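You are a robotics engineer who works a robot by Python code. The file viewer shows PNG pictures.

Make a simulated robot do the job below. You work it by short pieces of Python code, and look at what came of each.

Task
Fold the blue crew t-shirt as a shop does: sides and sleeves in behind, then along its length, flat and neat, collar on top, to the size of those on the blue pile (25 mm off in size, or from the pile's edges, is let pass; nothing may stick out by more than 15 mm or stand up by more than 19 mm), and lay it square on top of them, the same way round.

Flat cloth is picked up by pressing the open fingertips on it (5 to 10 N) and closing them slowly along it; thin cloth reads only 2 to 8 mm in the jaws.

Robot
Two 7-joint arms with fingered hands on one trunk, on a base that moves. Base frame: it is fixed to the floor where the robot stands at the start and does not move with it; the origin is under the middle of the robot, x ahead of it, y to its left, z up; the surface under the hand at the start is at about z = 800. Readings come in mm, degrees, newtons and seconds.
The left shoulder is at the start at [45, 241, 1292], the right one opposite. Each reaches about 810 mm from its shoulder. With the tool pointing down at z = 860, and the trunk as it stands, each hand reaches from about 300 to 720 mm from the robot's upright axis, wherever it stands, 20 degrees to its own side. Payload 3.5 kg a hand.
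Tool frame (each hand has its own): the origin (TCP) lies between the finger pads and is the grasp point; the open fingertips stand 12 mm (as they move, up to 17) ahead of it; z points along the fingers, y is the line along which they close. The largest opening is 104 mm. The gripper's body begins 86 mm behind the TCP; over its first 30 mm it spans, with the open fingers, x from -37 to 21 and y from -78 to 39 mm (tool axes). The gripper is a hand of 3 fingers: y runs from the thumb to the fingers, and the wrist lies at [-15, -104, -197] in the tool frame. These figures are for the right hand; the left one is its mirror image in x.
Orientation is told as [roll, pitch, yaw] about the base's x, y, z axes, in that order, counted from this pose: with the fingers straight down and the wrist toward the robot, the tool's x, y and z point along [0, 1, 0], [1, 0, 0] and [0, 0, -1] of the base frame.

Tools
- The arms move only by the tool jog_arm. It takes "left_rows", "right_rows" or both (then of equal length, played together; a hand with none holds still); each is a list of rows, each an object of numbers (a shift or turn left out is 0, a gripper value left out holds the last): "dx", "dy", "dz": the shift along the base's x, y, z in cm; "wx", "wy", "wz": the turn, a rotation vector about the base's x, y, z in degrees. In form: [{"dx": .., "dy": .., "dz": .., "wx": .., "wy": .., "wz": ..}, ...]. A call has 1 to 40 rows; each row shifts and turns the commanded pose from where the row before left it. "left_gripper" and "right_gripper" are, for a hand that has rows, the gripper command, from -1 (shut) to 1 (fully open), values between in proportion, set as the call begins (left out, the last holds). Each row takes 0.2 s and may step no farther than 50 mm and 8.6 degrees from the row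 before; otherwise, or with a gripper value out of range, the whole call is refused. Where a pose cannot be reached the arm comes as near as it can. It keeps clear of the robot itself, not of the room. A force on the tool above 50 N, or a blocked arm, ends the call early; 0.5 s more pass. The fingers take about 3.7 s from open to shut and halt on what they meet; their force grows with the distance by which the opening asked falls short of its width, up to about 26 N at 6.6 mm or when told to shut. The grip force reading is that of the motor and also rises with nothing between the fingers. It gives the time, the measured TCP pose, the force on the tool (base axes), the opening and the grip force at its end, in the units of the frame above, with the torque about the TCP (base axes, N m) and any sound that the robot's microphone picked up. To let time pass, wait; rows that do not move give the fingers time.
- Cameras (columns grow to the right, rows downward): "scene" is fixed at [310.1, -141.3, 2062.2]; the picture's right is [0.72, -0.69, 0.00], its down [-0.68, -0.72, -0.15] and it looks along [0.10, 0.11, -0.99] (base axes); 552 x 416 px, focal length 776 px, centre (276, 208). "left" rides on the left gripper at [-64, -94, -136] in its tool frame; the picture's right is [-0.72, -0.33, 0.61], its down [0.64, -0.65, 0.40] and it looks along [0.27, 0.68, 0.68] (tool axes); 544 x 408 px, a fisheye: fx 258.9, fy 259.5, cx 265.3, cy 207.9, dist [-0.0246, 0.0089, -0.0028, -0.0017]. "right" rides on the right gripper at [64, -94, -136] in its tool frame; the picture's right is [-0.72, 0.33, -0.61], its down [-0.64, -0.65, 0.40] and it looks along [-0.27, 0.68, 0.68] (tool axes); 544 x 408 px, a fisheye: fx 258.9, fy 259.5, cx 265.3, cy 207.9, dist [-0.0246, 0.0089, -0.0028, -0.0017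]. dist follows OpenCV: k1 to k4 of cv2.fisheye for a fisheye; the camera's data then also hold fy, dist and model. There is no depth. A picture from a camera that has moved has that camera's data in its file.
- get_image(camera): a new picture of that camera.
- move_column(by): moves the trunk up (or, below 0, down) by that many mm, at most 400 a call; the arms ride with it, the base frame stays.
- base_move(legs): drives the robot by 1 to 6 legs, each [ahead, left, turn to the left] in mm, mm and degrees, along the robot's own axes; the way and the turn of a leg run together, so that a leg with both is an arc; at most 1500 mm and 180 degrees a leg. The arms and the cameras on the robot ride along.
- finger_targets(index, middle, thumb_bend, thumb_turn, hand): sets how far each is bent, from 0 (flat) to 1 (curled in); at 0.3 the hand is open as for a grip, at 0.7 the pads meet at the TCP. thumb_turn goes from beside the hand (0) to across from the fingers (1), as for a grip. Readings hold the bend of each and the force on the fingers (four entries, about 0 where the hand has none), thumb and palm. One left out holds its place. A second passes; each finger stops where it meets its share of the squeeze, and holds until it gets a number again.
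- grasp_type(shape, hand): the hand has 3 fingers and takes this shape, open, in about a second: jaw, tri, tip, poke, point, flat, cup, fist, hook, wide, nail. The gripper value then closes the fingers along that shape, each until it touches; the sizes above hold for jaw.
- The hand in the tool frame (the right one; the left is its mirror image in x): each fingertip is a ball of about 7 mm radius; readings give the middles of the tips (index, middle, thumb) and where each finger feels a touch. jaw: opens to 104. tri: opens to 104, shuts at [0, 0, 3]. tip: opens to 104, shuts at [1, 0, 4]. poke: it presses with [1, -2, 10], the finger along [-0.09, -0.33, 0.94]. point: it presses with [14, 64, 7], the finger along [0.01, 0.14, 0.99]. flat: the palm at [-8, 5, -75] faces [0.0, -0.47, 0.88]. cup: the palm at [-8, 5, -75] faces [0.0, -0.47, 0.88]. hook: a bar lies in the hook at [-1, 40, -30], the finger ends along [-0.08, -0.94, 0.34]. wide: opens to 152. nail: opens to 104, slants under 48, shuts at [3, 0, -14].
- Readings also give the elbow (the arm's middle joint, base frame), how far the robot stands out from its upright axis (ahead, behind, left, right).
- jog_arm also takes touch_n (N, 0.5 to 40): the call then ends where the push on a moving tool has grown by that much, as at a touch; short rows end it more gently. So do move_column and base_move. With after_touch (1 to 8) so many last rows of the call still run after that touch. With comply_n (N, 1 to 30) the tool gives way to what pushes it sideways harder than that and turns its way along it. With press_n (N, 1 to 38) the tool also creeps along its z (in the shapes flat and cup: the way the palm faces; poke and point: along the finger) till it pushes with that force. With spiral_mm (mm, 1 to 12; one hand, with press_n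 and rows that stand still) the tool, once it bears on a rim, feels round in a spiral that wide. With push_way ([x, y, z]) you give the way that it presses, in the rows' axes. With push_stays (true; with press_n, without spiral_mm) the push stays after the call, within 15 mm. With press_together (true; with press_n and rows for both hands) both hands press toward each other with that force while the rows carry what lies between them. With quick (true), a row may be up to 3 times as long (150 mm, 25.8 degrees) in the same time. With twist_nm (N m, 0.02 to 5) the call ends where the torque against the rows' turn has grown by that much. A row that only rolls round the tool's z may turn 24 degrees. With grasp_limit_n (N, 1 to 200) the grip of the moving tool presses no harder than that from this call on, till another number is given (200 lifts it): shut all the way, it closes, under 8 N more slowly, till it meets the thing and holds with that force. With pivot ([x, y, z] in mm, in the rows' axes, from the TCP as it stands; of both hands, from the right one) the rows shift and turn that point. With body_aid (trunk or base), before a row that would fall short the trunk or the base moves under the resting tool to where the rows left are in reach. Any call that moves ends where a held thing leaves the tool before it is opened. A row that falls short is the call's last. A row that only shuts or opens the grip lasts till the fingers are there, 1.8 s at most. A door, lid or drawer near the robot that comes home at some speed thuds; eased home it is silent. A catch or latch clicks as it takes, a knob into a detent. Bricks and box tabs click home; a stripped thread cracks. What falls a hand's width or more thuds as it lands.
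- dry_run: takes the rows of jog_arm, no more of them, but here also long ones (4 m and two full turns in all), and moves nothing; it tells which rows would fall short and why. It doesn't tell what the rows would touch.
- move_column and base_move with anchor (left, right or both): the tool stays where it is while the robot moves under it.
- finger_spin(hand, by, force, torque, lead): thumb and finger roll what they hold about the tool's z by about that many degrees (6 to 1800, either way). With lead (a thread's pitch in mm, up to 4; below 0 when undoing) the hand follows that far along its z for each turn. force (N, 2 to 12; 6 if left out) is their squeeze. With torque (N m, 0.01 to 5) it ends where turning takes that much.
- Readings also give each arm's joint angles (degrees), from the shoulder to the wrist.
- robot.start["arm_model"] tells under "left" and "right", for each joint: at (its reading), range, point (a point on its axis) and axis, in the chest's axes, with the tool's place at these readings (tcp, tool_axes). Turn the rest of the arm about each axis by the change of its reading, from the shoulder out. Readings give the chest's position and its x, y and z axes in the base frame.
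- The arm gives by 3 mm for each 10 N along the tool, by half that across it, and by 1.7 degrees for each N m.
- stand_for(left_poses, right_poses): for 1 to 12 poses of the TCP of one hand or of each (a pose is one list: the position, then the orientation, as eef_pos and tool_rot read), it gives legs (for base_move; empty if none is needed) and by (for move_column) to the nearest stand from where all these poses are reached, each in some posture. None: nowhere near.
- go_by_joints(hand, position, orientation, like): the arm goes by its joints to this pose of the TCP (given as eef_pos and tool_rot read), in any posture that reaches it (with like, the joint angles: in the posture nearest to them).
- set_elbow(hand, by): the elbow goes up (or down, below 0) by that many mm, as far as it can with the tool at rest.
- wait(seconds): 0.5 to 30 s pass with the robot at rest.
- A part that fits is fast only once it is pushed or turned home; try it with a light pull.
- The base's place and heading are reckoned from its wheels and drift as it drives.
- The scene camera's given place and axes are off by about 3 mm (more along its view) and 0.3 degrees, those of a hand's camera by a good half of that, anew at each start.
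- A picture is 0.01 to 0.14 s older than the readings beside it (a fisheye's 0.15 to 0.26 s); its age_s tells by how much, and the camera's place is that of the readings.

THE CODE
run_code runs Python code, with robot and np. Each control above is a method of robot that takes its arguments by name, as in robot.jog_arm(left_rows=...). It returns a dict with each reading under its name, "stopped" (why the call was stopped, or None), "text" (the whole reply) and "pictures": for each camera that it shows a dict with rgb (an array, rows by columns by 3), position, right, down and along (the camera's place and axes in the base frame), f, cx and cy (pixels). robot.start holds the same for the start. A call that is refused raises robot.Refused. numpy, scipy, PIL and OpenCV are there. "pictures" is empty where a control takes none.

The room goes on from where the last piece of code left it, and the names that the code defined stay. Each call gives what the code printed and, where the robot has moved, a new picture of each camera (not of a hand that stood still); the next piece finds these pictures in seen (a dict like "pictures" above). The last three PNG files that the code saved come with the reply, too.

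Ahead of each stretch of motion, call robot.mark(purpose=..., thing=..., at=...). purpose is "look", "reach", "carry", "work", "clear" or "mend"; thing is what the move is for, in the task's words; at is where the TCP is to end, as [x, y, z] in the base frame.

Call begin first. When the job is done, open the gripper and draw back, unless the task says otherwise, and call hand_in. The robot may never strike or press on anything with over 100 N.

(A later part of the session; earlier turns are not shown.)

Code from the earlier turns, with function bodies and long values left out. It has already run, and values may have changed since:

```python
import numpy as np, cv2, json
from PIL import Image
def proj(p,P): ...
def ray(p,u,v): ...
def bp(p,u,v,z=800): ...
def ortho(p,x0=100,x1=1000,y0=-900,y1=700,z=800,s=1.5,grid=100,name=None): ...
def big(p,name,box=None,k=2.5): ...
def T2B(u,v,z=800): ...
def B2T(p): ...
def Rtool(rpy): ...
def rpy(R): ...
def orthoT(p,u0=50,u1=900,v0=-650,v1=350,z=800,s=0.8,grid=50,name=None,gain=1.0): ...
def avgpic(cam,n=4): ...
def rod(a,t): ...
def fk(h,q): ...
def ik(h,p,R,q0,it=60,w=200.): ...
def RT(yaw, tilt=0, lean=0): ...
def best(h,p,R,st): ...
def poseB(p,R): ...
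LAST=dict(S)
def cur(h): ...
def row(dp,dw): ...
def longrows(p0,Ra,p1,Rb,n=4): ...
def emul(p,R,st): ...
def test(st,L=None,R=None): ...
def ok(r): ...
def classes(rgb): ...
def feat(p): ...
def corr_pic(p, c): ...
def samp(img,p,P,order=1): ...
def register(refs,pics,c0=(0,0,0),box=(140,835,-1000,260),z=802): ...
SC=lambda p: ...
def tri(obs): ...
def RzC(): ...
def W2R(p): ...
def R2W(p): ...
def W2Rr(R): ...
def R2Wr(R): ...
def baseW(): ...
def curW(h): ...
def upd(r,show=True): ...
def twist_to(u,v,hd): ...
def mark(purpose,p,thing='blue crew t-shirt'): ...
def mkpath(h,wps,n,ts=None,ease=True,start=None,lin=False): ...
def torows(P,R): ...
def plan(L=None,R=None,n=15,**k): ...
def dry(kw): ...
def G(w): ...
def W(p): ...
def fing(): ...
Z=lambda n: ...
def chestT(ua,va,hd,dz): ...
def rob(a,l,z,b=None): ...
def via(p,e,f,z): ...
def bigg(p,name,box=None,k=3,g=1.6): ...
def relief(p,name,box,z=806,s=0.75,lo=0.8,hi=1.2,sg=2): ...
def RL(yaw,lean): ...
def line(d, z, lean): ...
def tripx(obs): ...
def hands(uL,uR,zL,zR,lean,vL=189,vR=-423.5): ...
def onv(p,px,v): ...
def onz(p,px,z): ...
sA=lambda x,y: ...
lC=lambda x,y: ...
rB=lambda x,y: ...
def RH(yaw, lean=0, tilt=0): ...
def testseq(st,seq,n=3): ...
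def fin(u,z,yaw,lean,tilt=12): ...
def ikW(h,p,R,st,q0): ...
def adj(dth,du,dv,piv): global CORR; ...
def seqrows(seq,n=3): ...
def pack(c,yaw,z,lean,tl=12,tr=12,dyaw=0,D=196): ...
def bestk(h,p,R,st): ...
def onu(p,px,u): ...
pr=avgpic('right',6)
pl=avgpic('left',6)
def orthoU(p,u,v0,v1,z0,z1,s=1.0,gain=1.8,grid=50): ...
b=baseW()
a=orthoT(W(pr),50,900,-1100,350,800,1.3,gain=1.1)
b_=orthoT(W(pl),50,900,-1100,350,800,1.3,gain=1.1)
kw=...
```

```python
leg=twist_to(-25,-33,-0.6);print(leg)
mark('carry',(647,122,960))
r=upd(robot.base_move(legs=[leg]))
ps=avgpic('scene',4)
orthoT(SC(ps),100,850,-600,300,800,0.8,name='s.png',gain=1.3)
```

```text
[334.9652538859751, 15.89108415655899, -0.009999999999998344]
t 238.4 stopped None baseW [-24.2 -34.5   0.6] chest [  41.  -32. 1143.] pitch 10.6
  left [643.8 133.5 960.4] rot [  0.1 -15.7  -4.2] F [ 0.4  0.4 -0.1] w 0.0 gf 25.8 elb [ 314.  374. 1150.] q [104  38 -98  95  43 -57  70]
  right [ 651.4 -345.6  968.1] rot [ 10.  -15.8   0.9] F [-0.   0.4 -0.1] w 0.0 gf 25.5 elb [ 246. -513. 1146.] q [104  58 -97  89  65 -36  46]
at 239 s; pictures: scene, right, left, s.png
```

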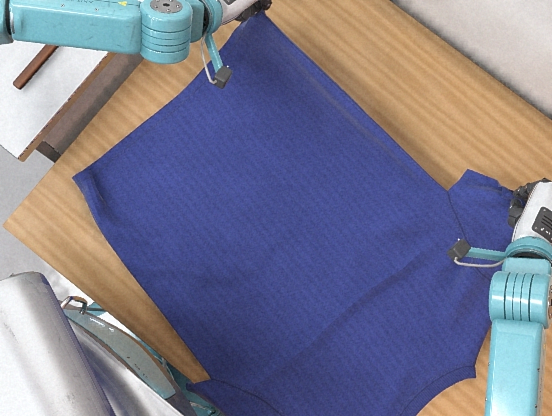

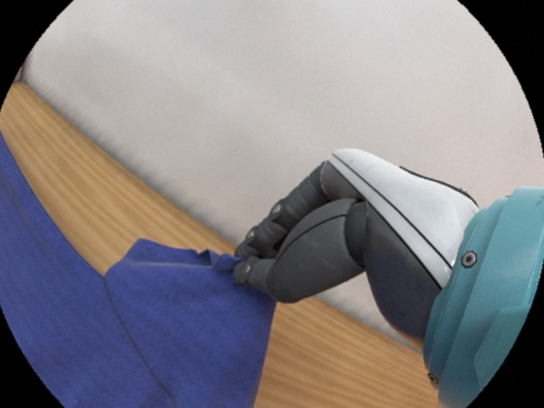

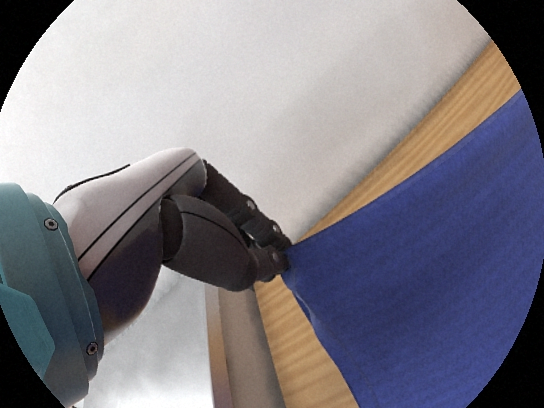

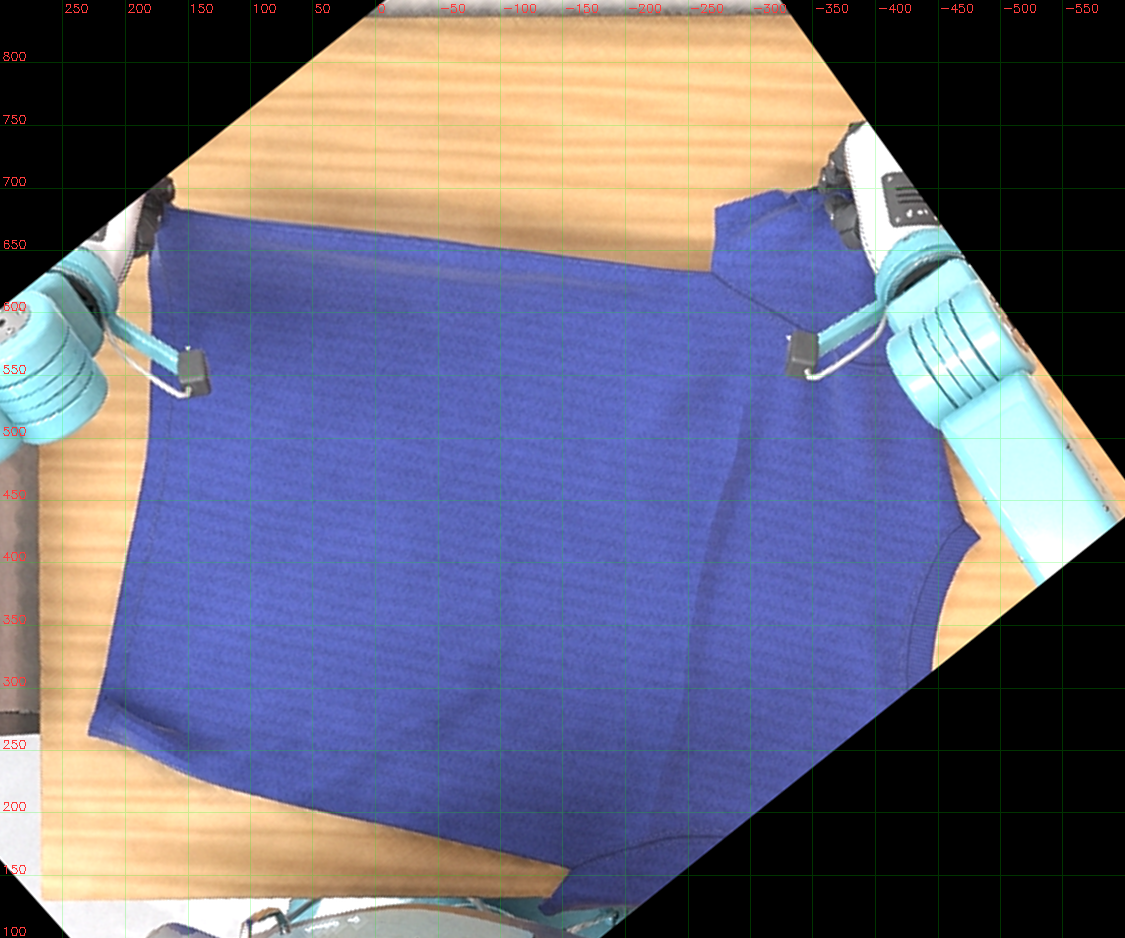

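```python
kw=plan(L=[((778,133,958),RH(-8,32))],R=[((786,-346,968),RH(0,32,-10))],n=10)
if dry(kw):
    mark('carry',(778,133,958))
    r=upd(robot.jog_arm(**kw))
    ps=avgpic('scene',8)
    orthoT(SC(ps),100,850,-600,300,800,0.8,name='s.png',gain=1.3)
    relief(SC(ps),'rl.png',(100,850,-600,300),z=803,s=0.8)
```

```text
left_rows max step 16.4 2.0
right_rows max step 16.4 2.0
every row is in reach
t 242.5 stopped None baseW [-23.7 -34.5   0.6] chest [  42.  -32. 1143.] pitch 10.6
  left [778.3 132.6 958.2] rot [  0.  -32.2  -8.3] F [ 0.5 -0.3  0.2] w 0.0 gf 25.6 elb [ 345.  307. 1111.] q [ 95  24 -95  59  28 -28  68]
  right [ 784.9 -345.8  967.8] rot [ 10.  -32.2  -0.1] F [-0.   0.4  0.3] w 0.0 gf 25.2 elb [ 319. -430. 1115.] q [ 96  37 -95  50  71 -12  32]
at 243 s; pictures: scene, right, left, s.png, rl.png
```

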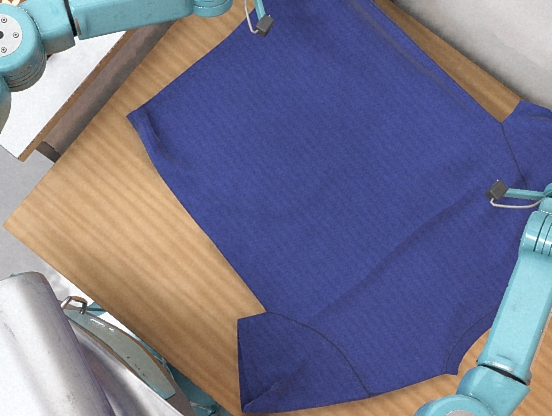

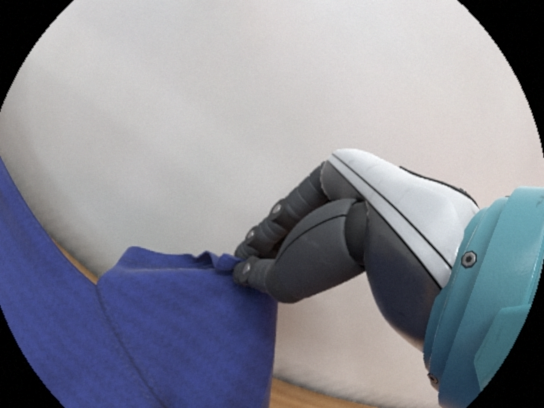

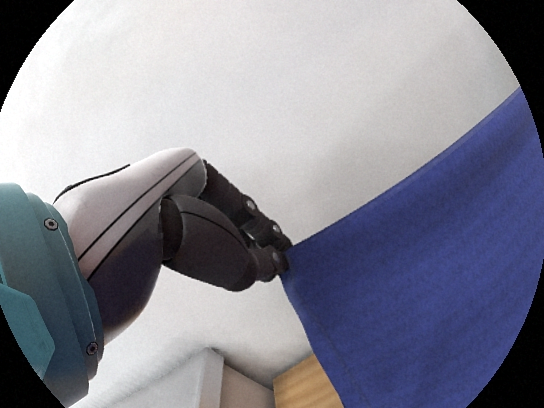

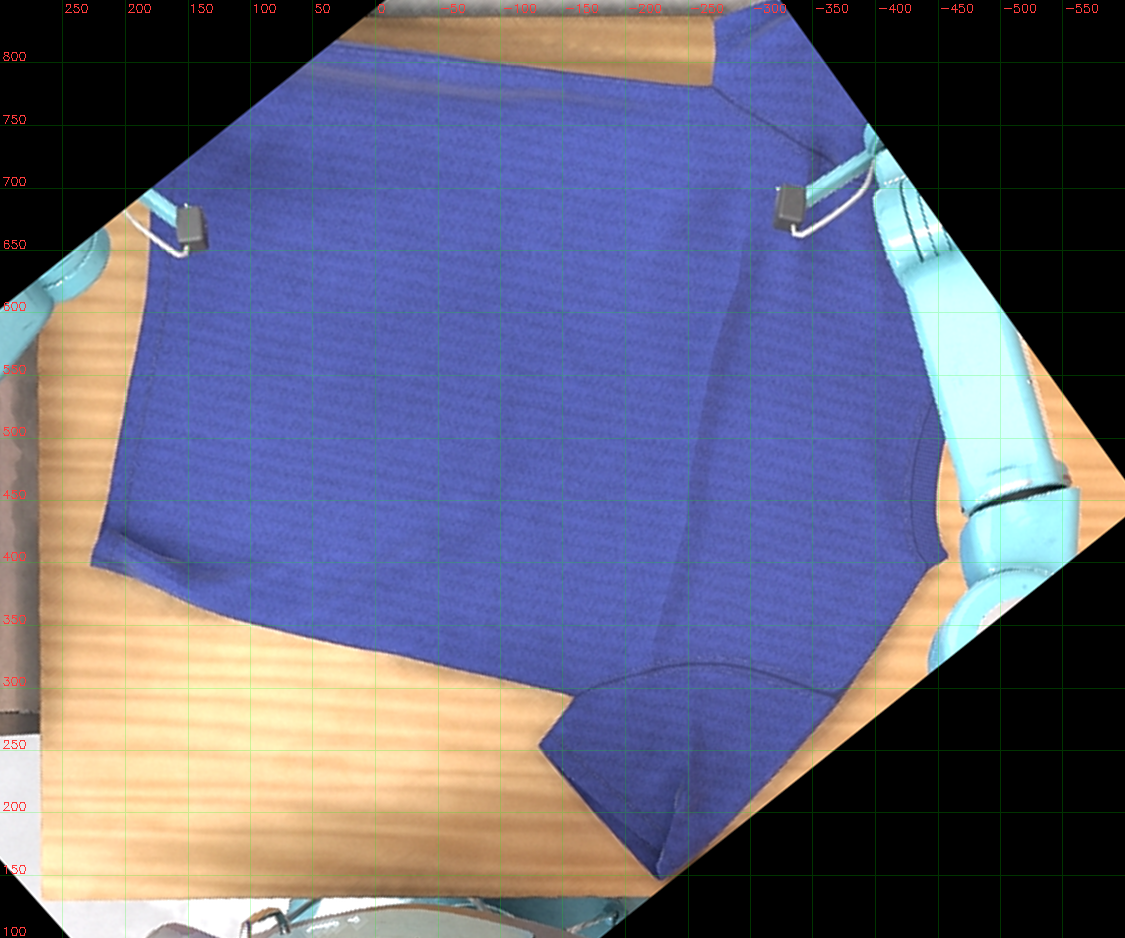

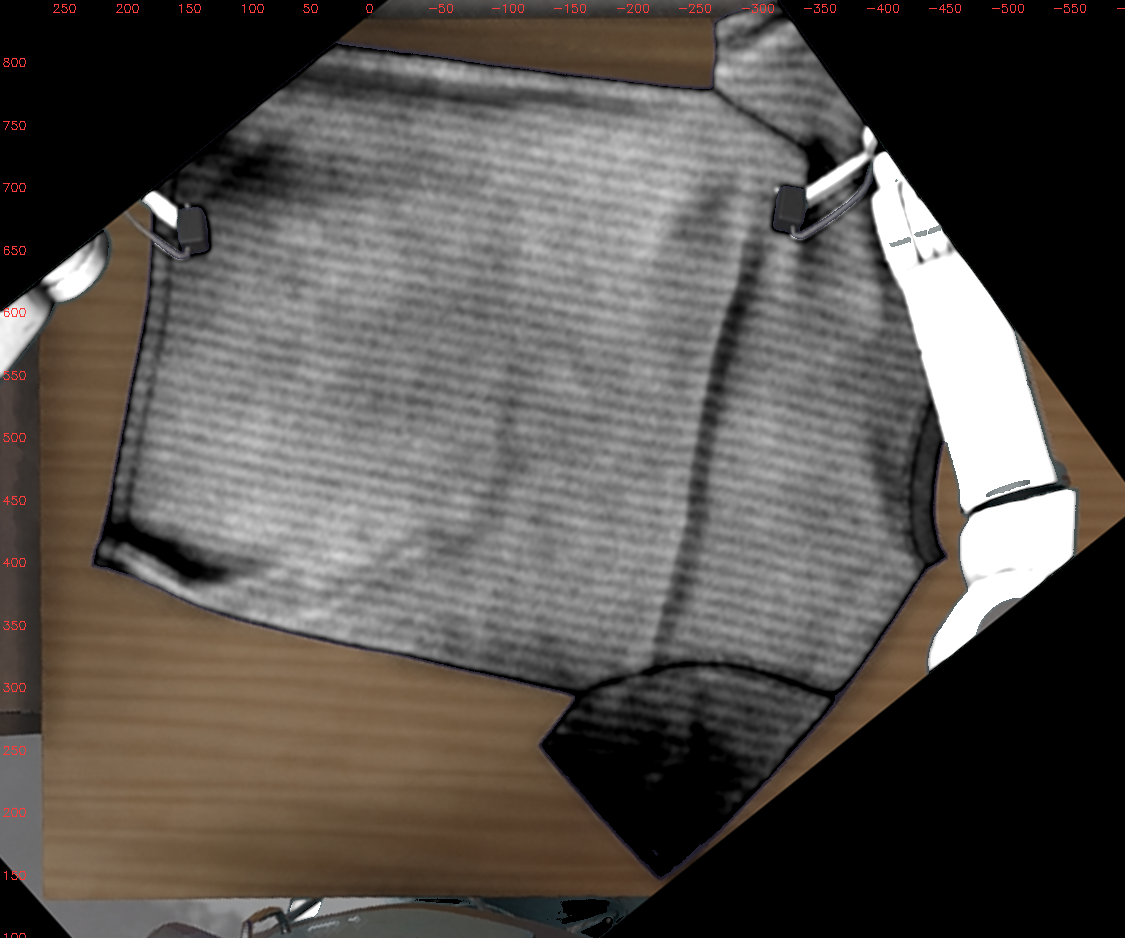

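```python
p0=robot.start['pictures']['scene']
orthoT(SC(p0),100,850,-600,300,803,0.8,name='s0.png',gain=1.5)
pr=avgpic('right',4); pl=avgpic('left',4)
bigg(ps,'s.png',(220,180,552,416),3,1.9)
```

```text
at 243 s; pictures: s0.png, s.png
```

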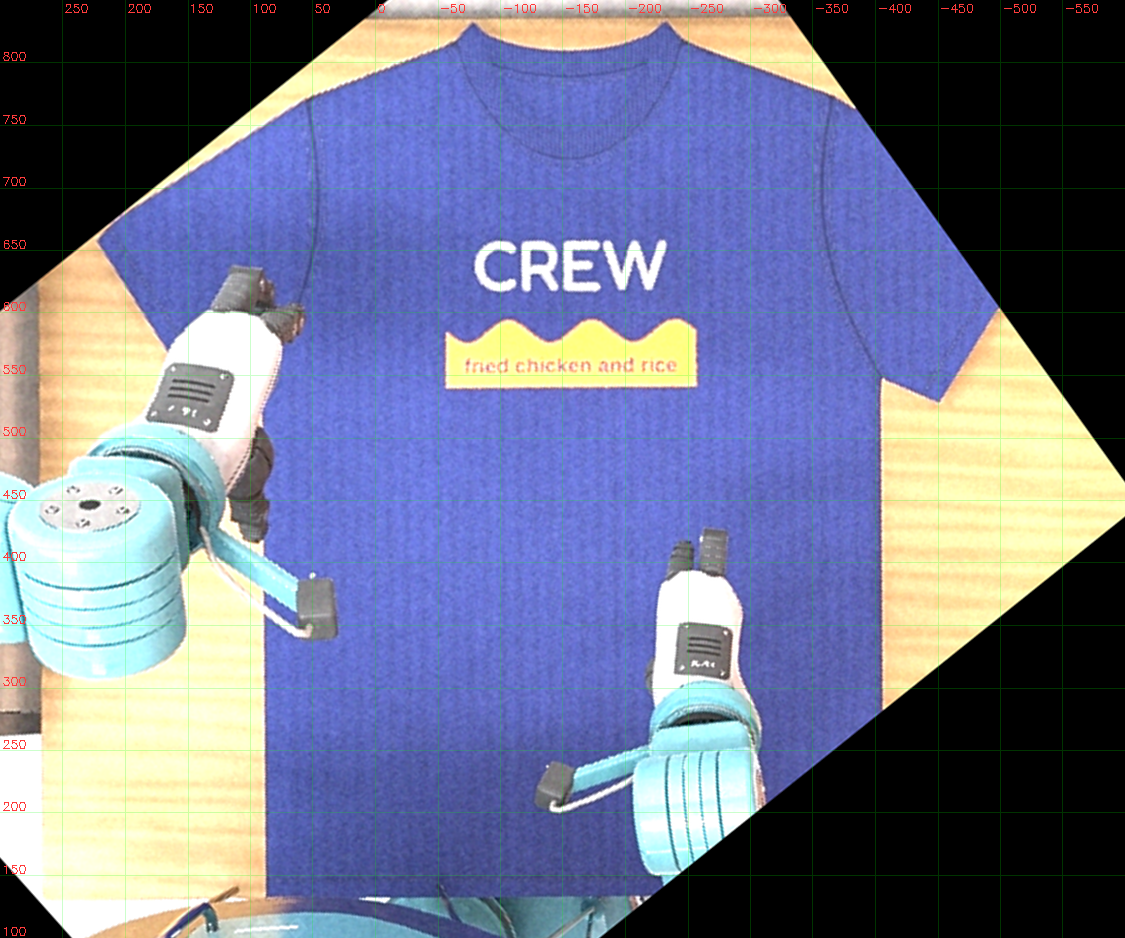

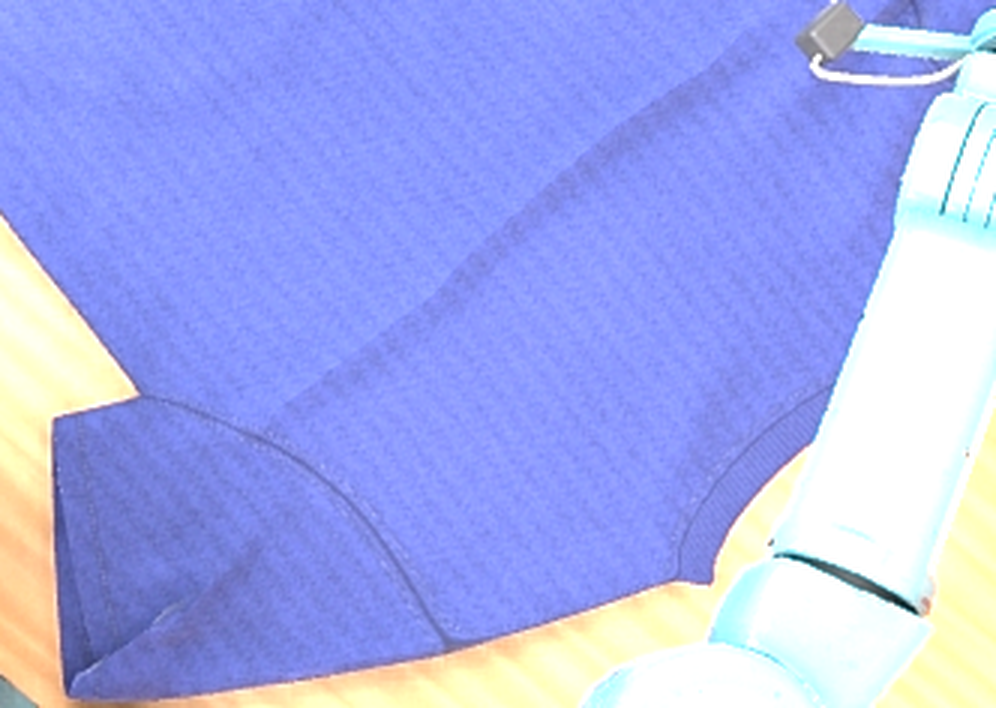

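```python
a_=np.radians(12.2);ex=np.array([np.cos(a_),-np.sin(a_)]);ey=np.array([np.sin(a_),np.cos(a_)]);An=np.array([293.,-161.])
def P(x,y,z): q=An+(x+248)*ex+(y-283)*ey;return (q[0],q[1],z)
def XY(p): d=np.array(p[:2])-An;return np.array([d@ex-248,d@ey+283]).round(1)
print(XY(curW('left')[0]),XY(curW('right')[0]))
Lw=[(P(158,682,905),RH(-10,30)),(P(135,686,893),RH(-12,28)),(P(100,688,866),RH(-12,28)),(P(60,688,838),RH(-12,28))]
Rw=[(P(205,208,968),RH(3,28,-8)),(P(135,210,985),RH(8,25,-5)),(P(45,212,915),RH(14,26,0)),(P(-45,213,840),RH(18,30,0))]
for l,r_ in zip(Lw,Rw): print(np.round(l[0]),np.round(r_[0]),np.linalg.norm(np.array(l[0])-r_[0]).round())
kw=plan(L=Lw,R=Rw,n=26,ts=[0,0.2,0.4,0.7,1])
dry(kw)
```

```text
[164.2 672.6] [271.8 206.4]
[774. 143. 905.] [ 720. -330.  968.] 480.0
[753. 152. 893.] [ 652. -313.  985.] 485.0
[719. 161. 866.] [ 564. -292.  915.] 482.0
[680. 170. 838.] [ 477. -272.  840.] 486.0
left_rows max step 13.5 0.6
right_rows max step 17.6 1.1
every row is in reach
at 243 s; pictures: scene
```

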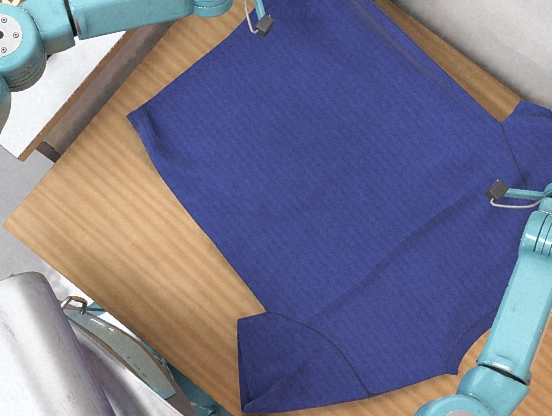

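```python
Lw=[(P(158,673,905),RH(-10,30)),(P(135,673,893),RH(-12,28)),(P(100,673,866),RH(-12,28)),(P(60,673,838),RH(-12,28))]
Rw=[(P(205,205,968),RH(3,28,-8)),(P(135,204,985),RH(8,25,-5)),(P(45,204,915),RH(14,26,0)),(P(-45,204,840),RH(18,30,0))]
kw=plan(L=Lw,R=Rw,n=26,ts=[0,0.2,0.4,0.7,1])
if dry(kw):
    mark('work',Rw[-1][0])
    r=upd(robot.jog_arm(**kw))
    ps=avgpic('scene',8)
    orthoT(SC(ps),100,850,-600,300,805,0.8,name='s.png',gain=1.5)
```

```text
left_rows max step 13.3 0.6
right_rows max step 17.6 1.1
every row is in reach
t 248.6 stopped None baseW [-23.7 -34.5   0.6] chest [  42.  -32. 1142.] pitch 10.6
  left [676.8 155.2 837.9] rot [ -0.2 -27.8 -11.4] F [1.2 0.4 0.6] w 0.0 gf 26.1 elb [ 292.  379. 1043.] q [ 78  40 -89  83   8 -33  79]
  right [ 474.7 -280.8  840.1] rot [  0.2 -29.9  17.8] F [1.  0.7 0.3] w 0.0 gf 25.9 elb [ 145. -556. 1074.] q [ 62  75 -89 128 -20 -37  96]
at 249 s; pictures: scene, right, left, s.png
```

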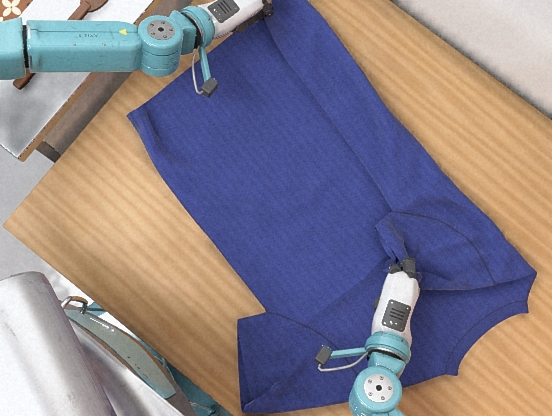

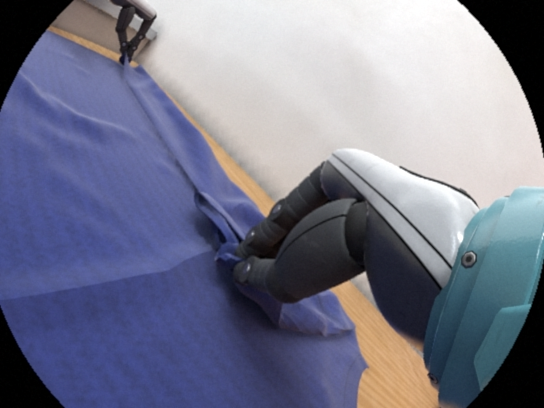

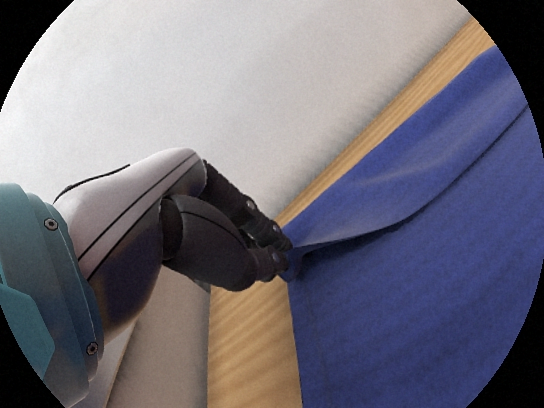

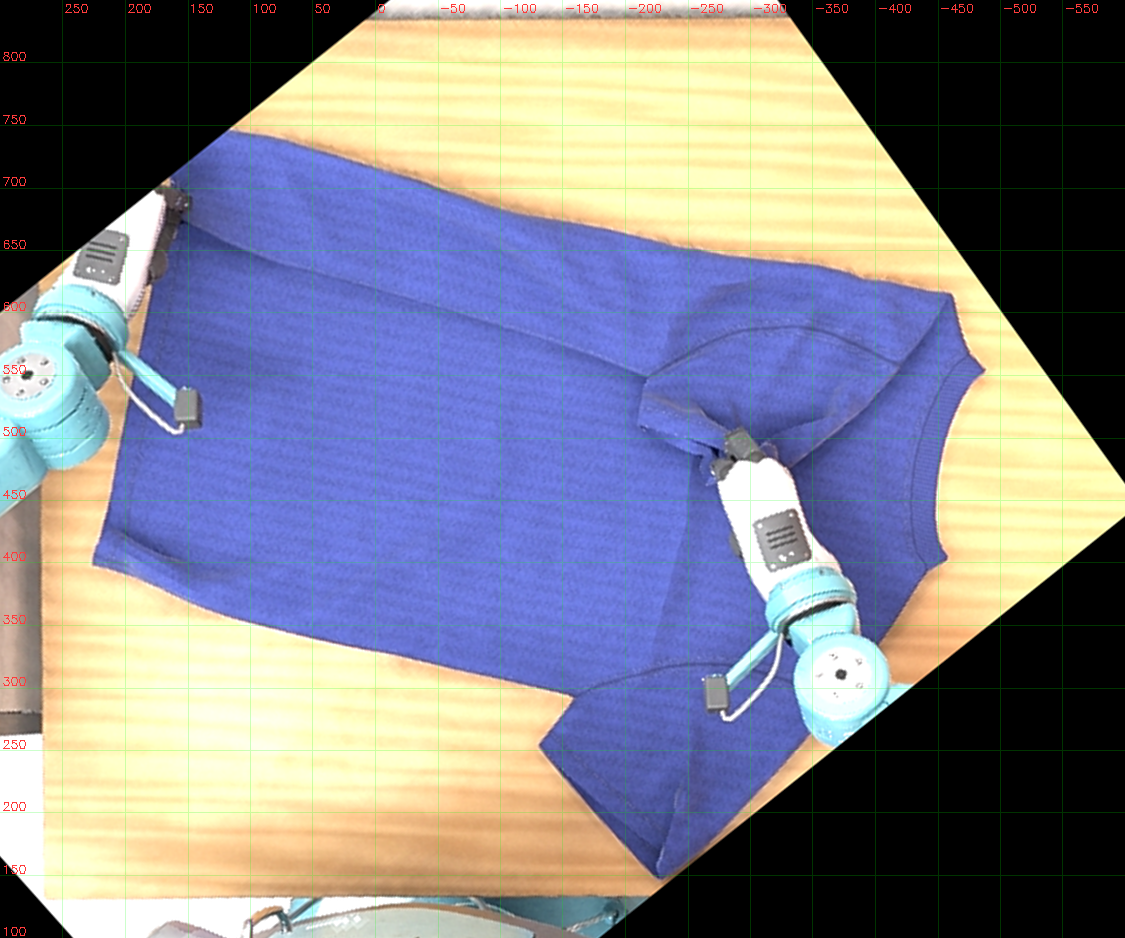

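```python
pr=avgpic('right',6); pl=avgpic('left',6)
bigg(pr,'r.png',(0,130,400,408),3,1.5)
bigg(ps,'s.png',(340,180,552,330),5,1.8)
orthoT(W(pr),250,750,-520,-20,803,0.5,name='o.png',gain=1.5)
```

```text
at 249 s; pictures: r.png, s.png, o.png
```

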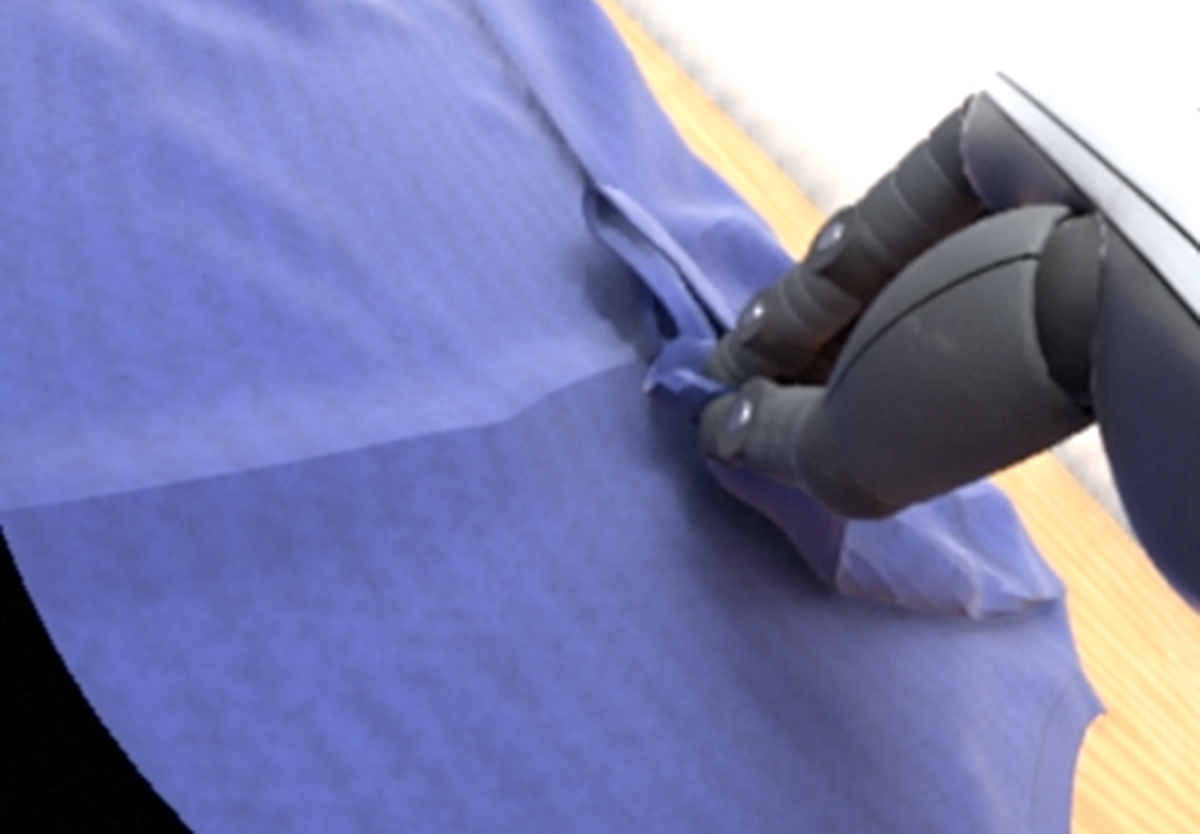

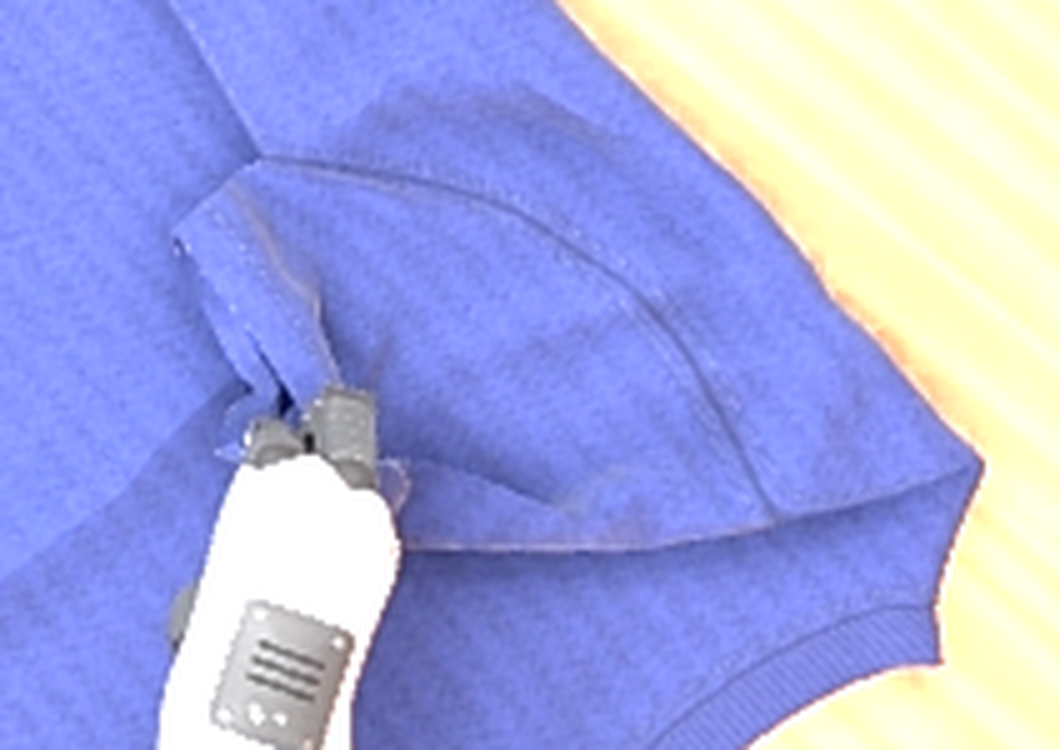

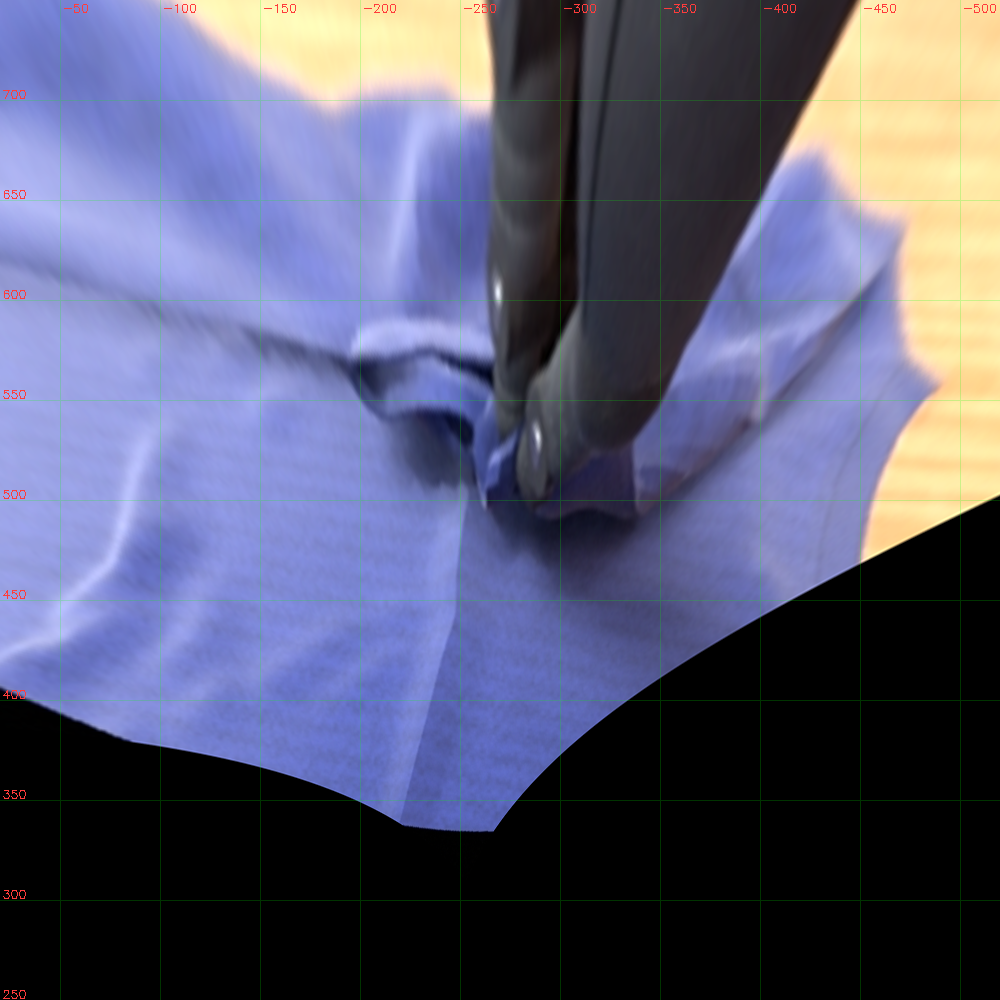

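```python
mark('clear',P(-45,204,900))
kw=plan(L=[(P(57,673,832),None)],R=[(P(-45,204,833),None)],n=2)
kw={k:v+Z(4) for k,v in kw.items()}
r=robot.jog_arm(**kw,left_gripper=G(30),right_gripper=G(30));upd(r)
kw=plan(L=[(P(45,673,860),None),(P(10,673,905),RH(-12,20))],R=[(P(-55,204,862),None),(P(-55,185,905),RH(5,15))],n=6)
r=upd(robot.jog_arm(**kw))
ps=avgpic('scene',8)
orthoT(SC(ps),100,850,-600,300,805,0.8,name='s.png',gain=1.5)
```

```text
left_rows max step 3.4 0.0
right_rows max step 3.6 0.0
t 250.1 stopped None baseW [-23.7 -34.5   0.6] chest [  42.  -32. 1142.] pitch 10.6
  left [673.3 155.8 832.1] rot [ -0.3 -27.8 -11.4] F [1.2 1.2 0.6] w 29.3 gf 0.0 elb [ 290.  379. 1039.] q [ 77  40 -88  84   6 -33  79]
  right [ 475.  -280.7  833.3] rot [  0.1 -29.9  17.9] F [0.6 0.1 1.1] w 30.0 gf 0.2 elb [ 147. -556. 1070.] q [ 61  75 -89 127 -22 -37  96]
left_rows max step 18.5 2.5
right_rows max step 16.1 6.9
t 251.9 stopped None baseW [-23.7 -34.5   0.6] chest [  41.  -32. 1143.] pitch 10.6
  left [626.7 165.3 904.9] rot [  0.3 -20.1 -12.6] F [0.6 0.6 0. ] w 29.3 gf 0.0 elb [ 279.  416. 1104.] q [ 92  48 -94 100  31 -44  67]
  right [ 460.6 -297.9  904.8] rot [ -0.1 -14.8   5.3] F [0.5 0.1 0.6] w 30.0 gf 0.0 elb [ 158. -558. 1105.] q [ 79  76 -84 138  26 -61  73]
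at 252 s; pictures: scene, right, left, s.png
```

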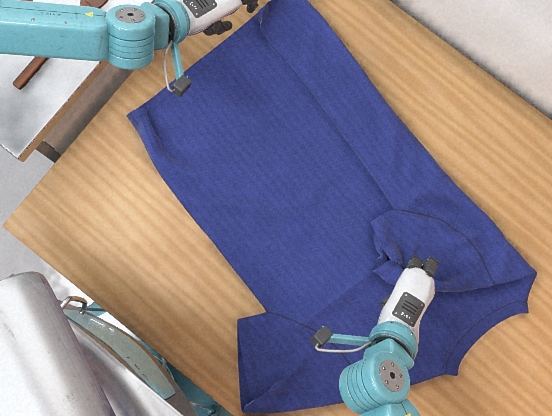

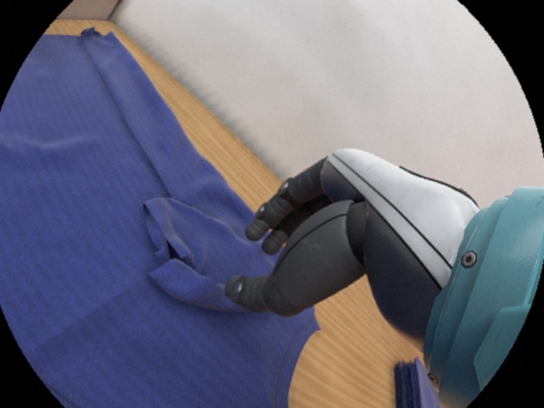

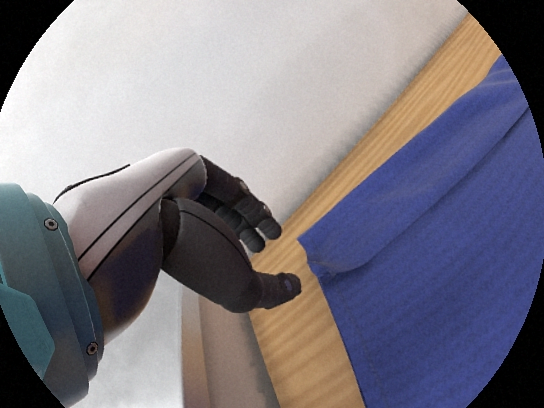

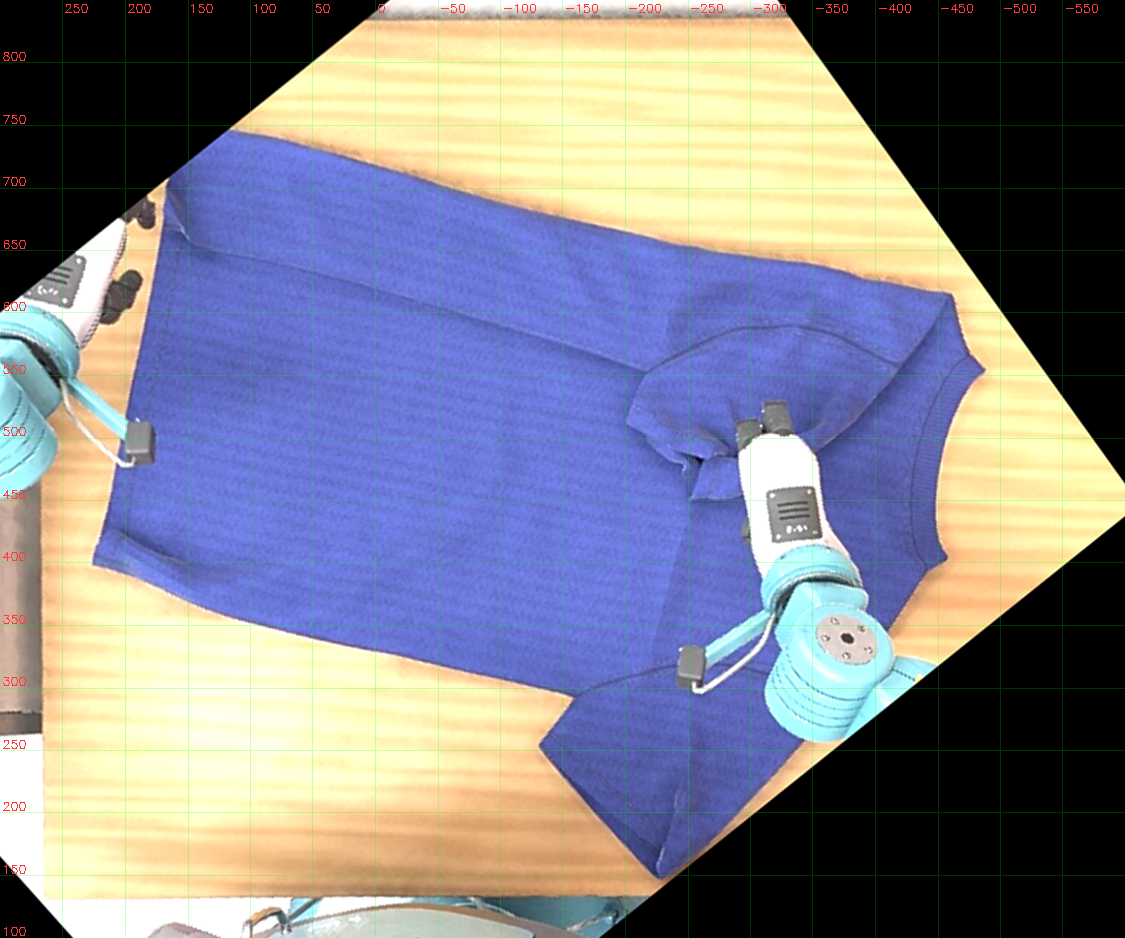

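```python
pr=avgpic('right',6); pl=avgpic('left',6)
bigg(pr,'r.png',(60,150,340,380),4,1.6)
bigg(pl,'l.png',(270,170,430,330),6,1.5)
bigg(ps,'s.png',(340,180,500,330),6,1.8)
print('tip',tripx([(SC(ps),(372,271)),(W(pr),(148,274))]))
print('underarm',tripx([(SC(ps),(372,221)),(W(pr),(144,204))]))
```

```text
tip (array([ 448.1, -251.2,  821.3]), [array([0.5, 0.4]), array([-1. , -0.8])])
underarm (array([ 514.1, -201.7,  810.1]), [array([0.4, 0.1]), array([-0.5, -0.3])])
at 252 s; pictures: r.png, l.png, s.png
```

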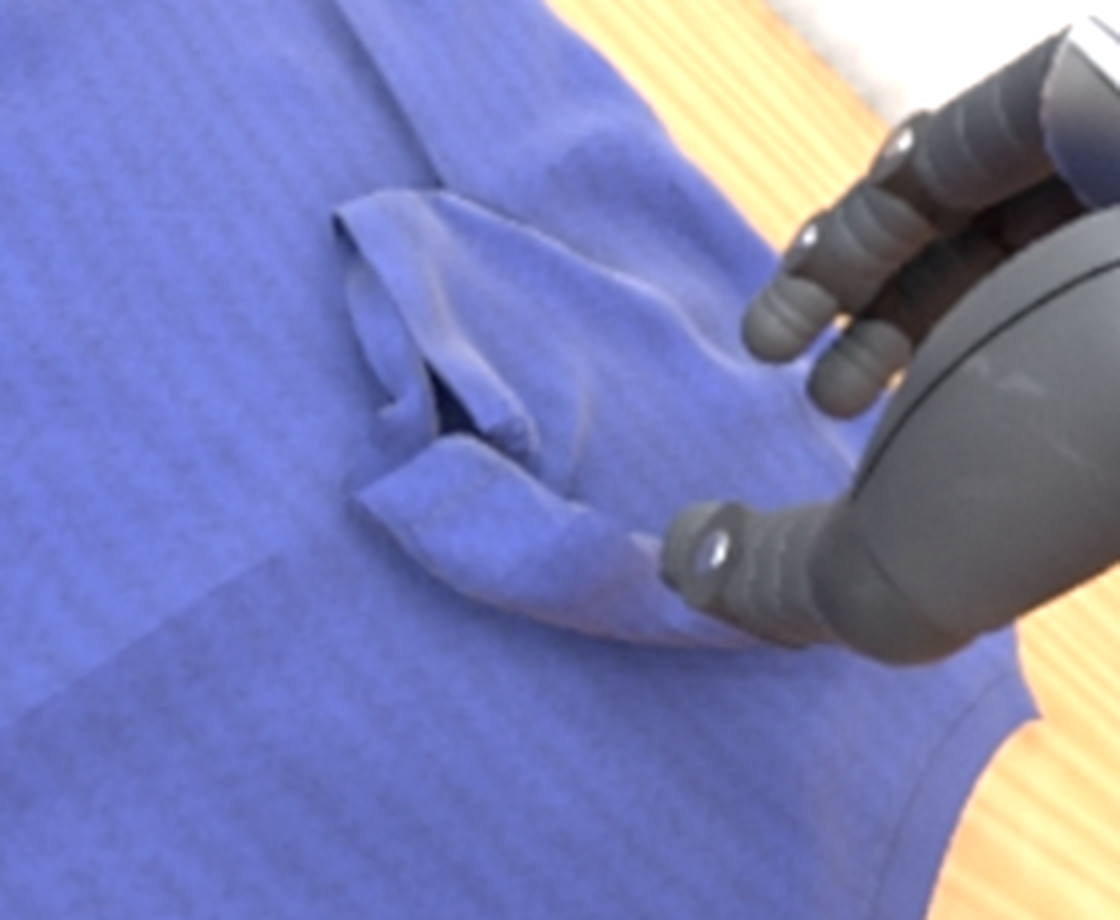

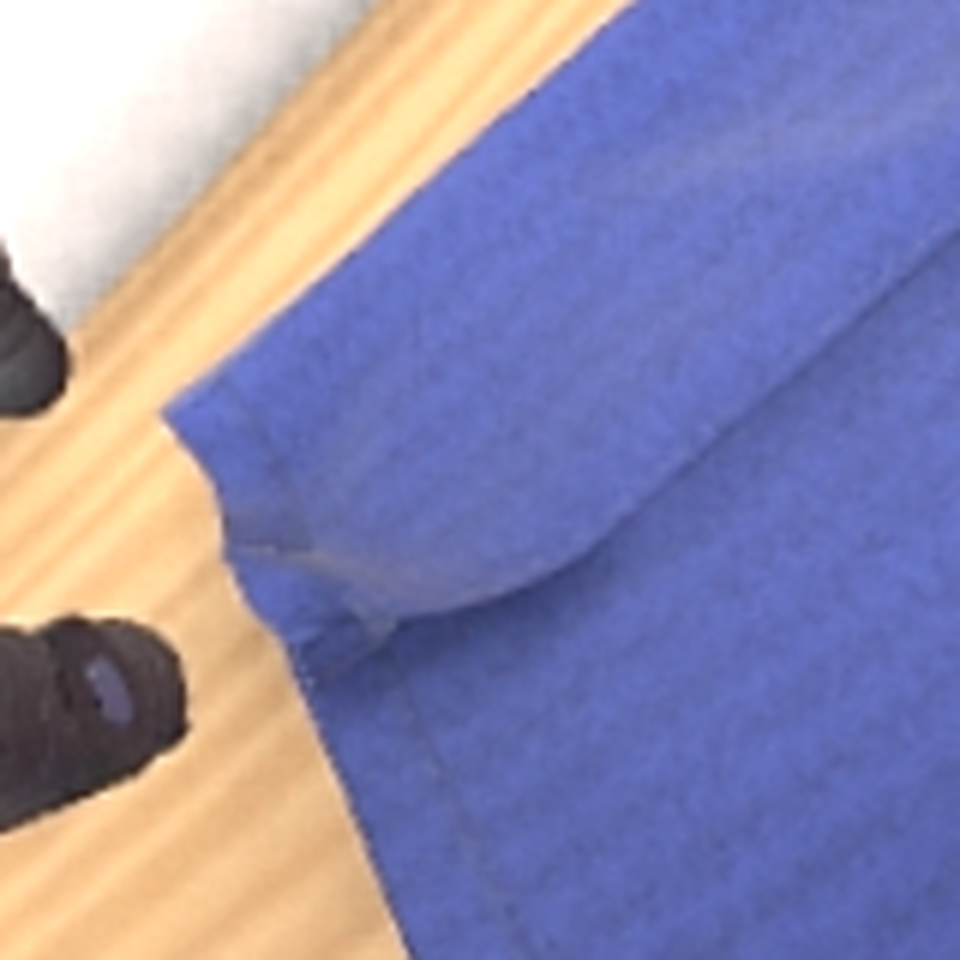

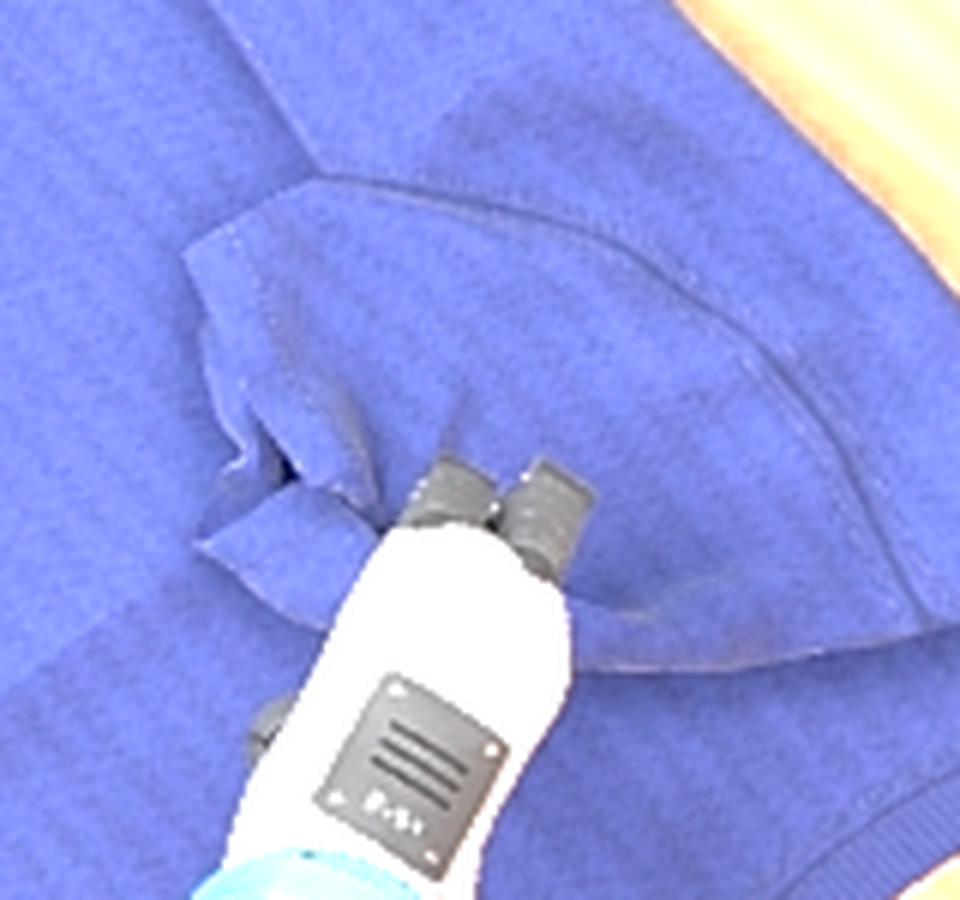

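```python
kw=plan(R=[(P(-15,100,880),RH(-8,5)),(P(0,82,826),RH(-12,0))],n=11)
if dry(kw):
    mark('work',P(0,60,815))
    robot.jog_arm(**kw,right_gripper=1)
    r=upd(robot.jog_arm(right_rows=Z(7),press_n=5))
    p,_=curW('right')
    kw=plan(R=[((p[0]-22*ey[0],p[1]-22*ey[1],p[2]),None)],n=5)
    r=upd(robot.jog_arm(**kw,press_n=5))
    ps=avgpic('scene',8)
    orthoT(SC(ps),100,850,-600,300,805,0.8,name='s.png',gain=1.5)
```

```text
right_rows max step 19.7 2.9
every row is in reach
t 256.4 stopped None baseW [-23.7 -34.5   0.6] chest [  41.  -32. 1143.] pitch 10.6
  left [626.9 165.5 904.7] rot [  0.3 -20.1 -12.6] F [ 1.1  0.6 -0.1] w 29.3 gf 0.0 elb [ 279.  416. 1104.] q [ 92  48 -94 100  31 -44  67]
  right [ 493.3 -409.5  817.6] rot [ -0.   -0.1 -12. ] F [ 0.  -0.5  1. ] w 99.4 gf 0.1 elb [ 167. -554. 1096.] q [ 77  74 -87 112  41 -55  68]
right_rows max step 5.6 0.0
t 258.0 stopped None baseW [-23.7 -34.5   0.6] chest [  41.  -32. 1143.] pitch 10.5
  left [626.7 165.8 904.7] rot [  0.3 -20.1 -12.6] F [ 0.8  0.1 -0.4] w 29.3 gf 0.1 elb [ 279.  416. 1104.] q [ 92  48 -94 100  31 -44  67]
  right [ 489.5 -430.9  812.8] rot [  0.   -0.5 -11.8] F [-0.1  0.7  3.4] w 101.5 gf 0.2 elb [ 154. -559. 1099.] q [ 76  76 -87 110  41 -51  66]
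at 258 s; pictures: scene, right, s.png
```

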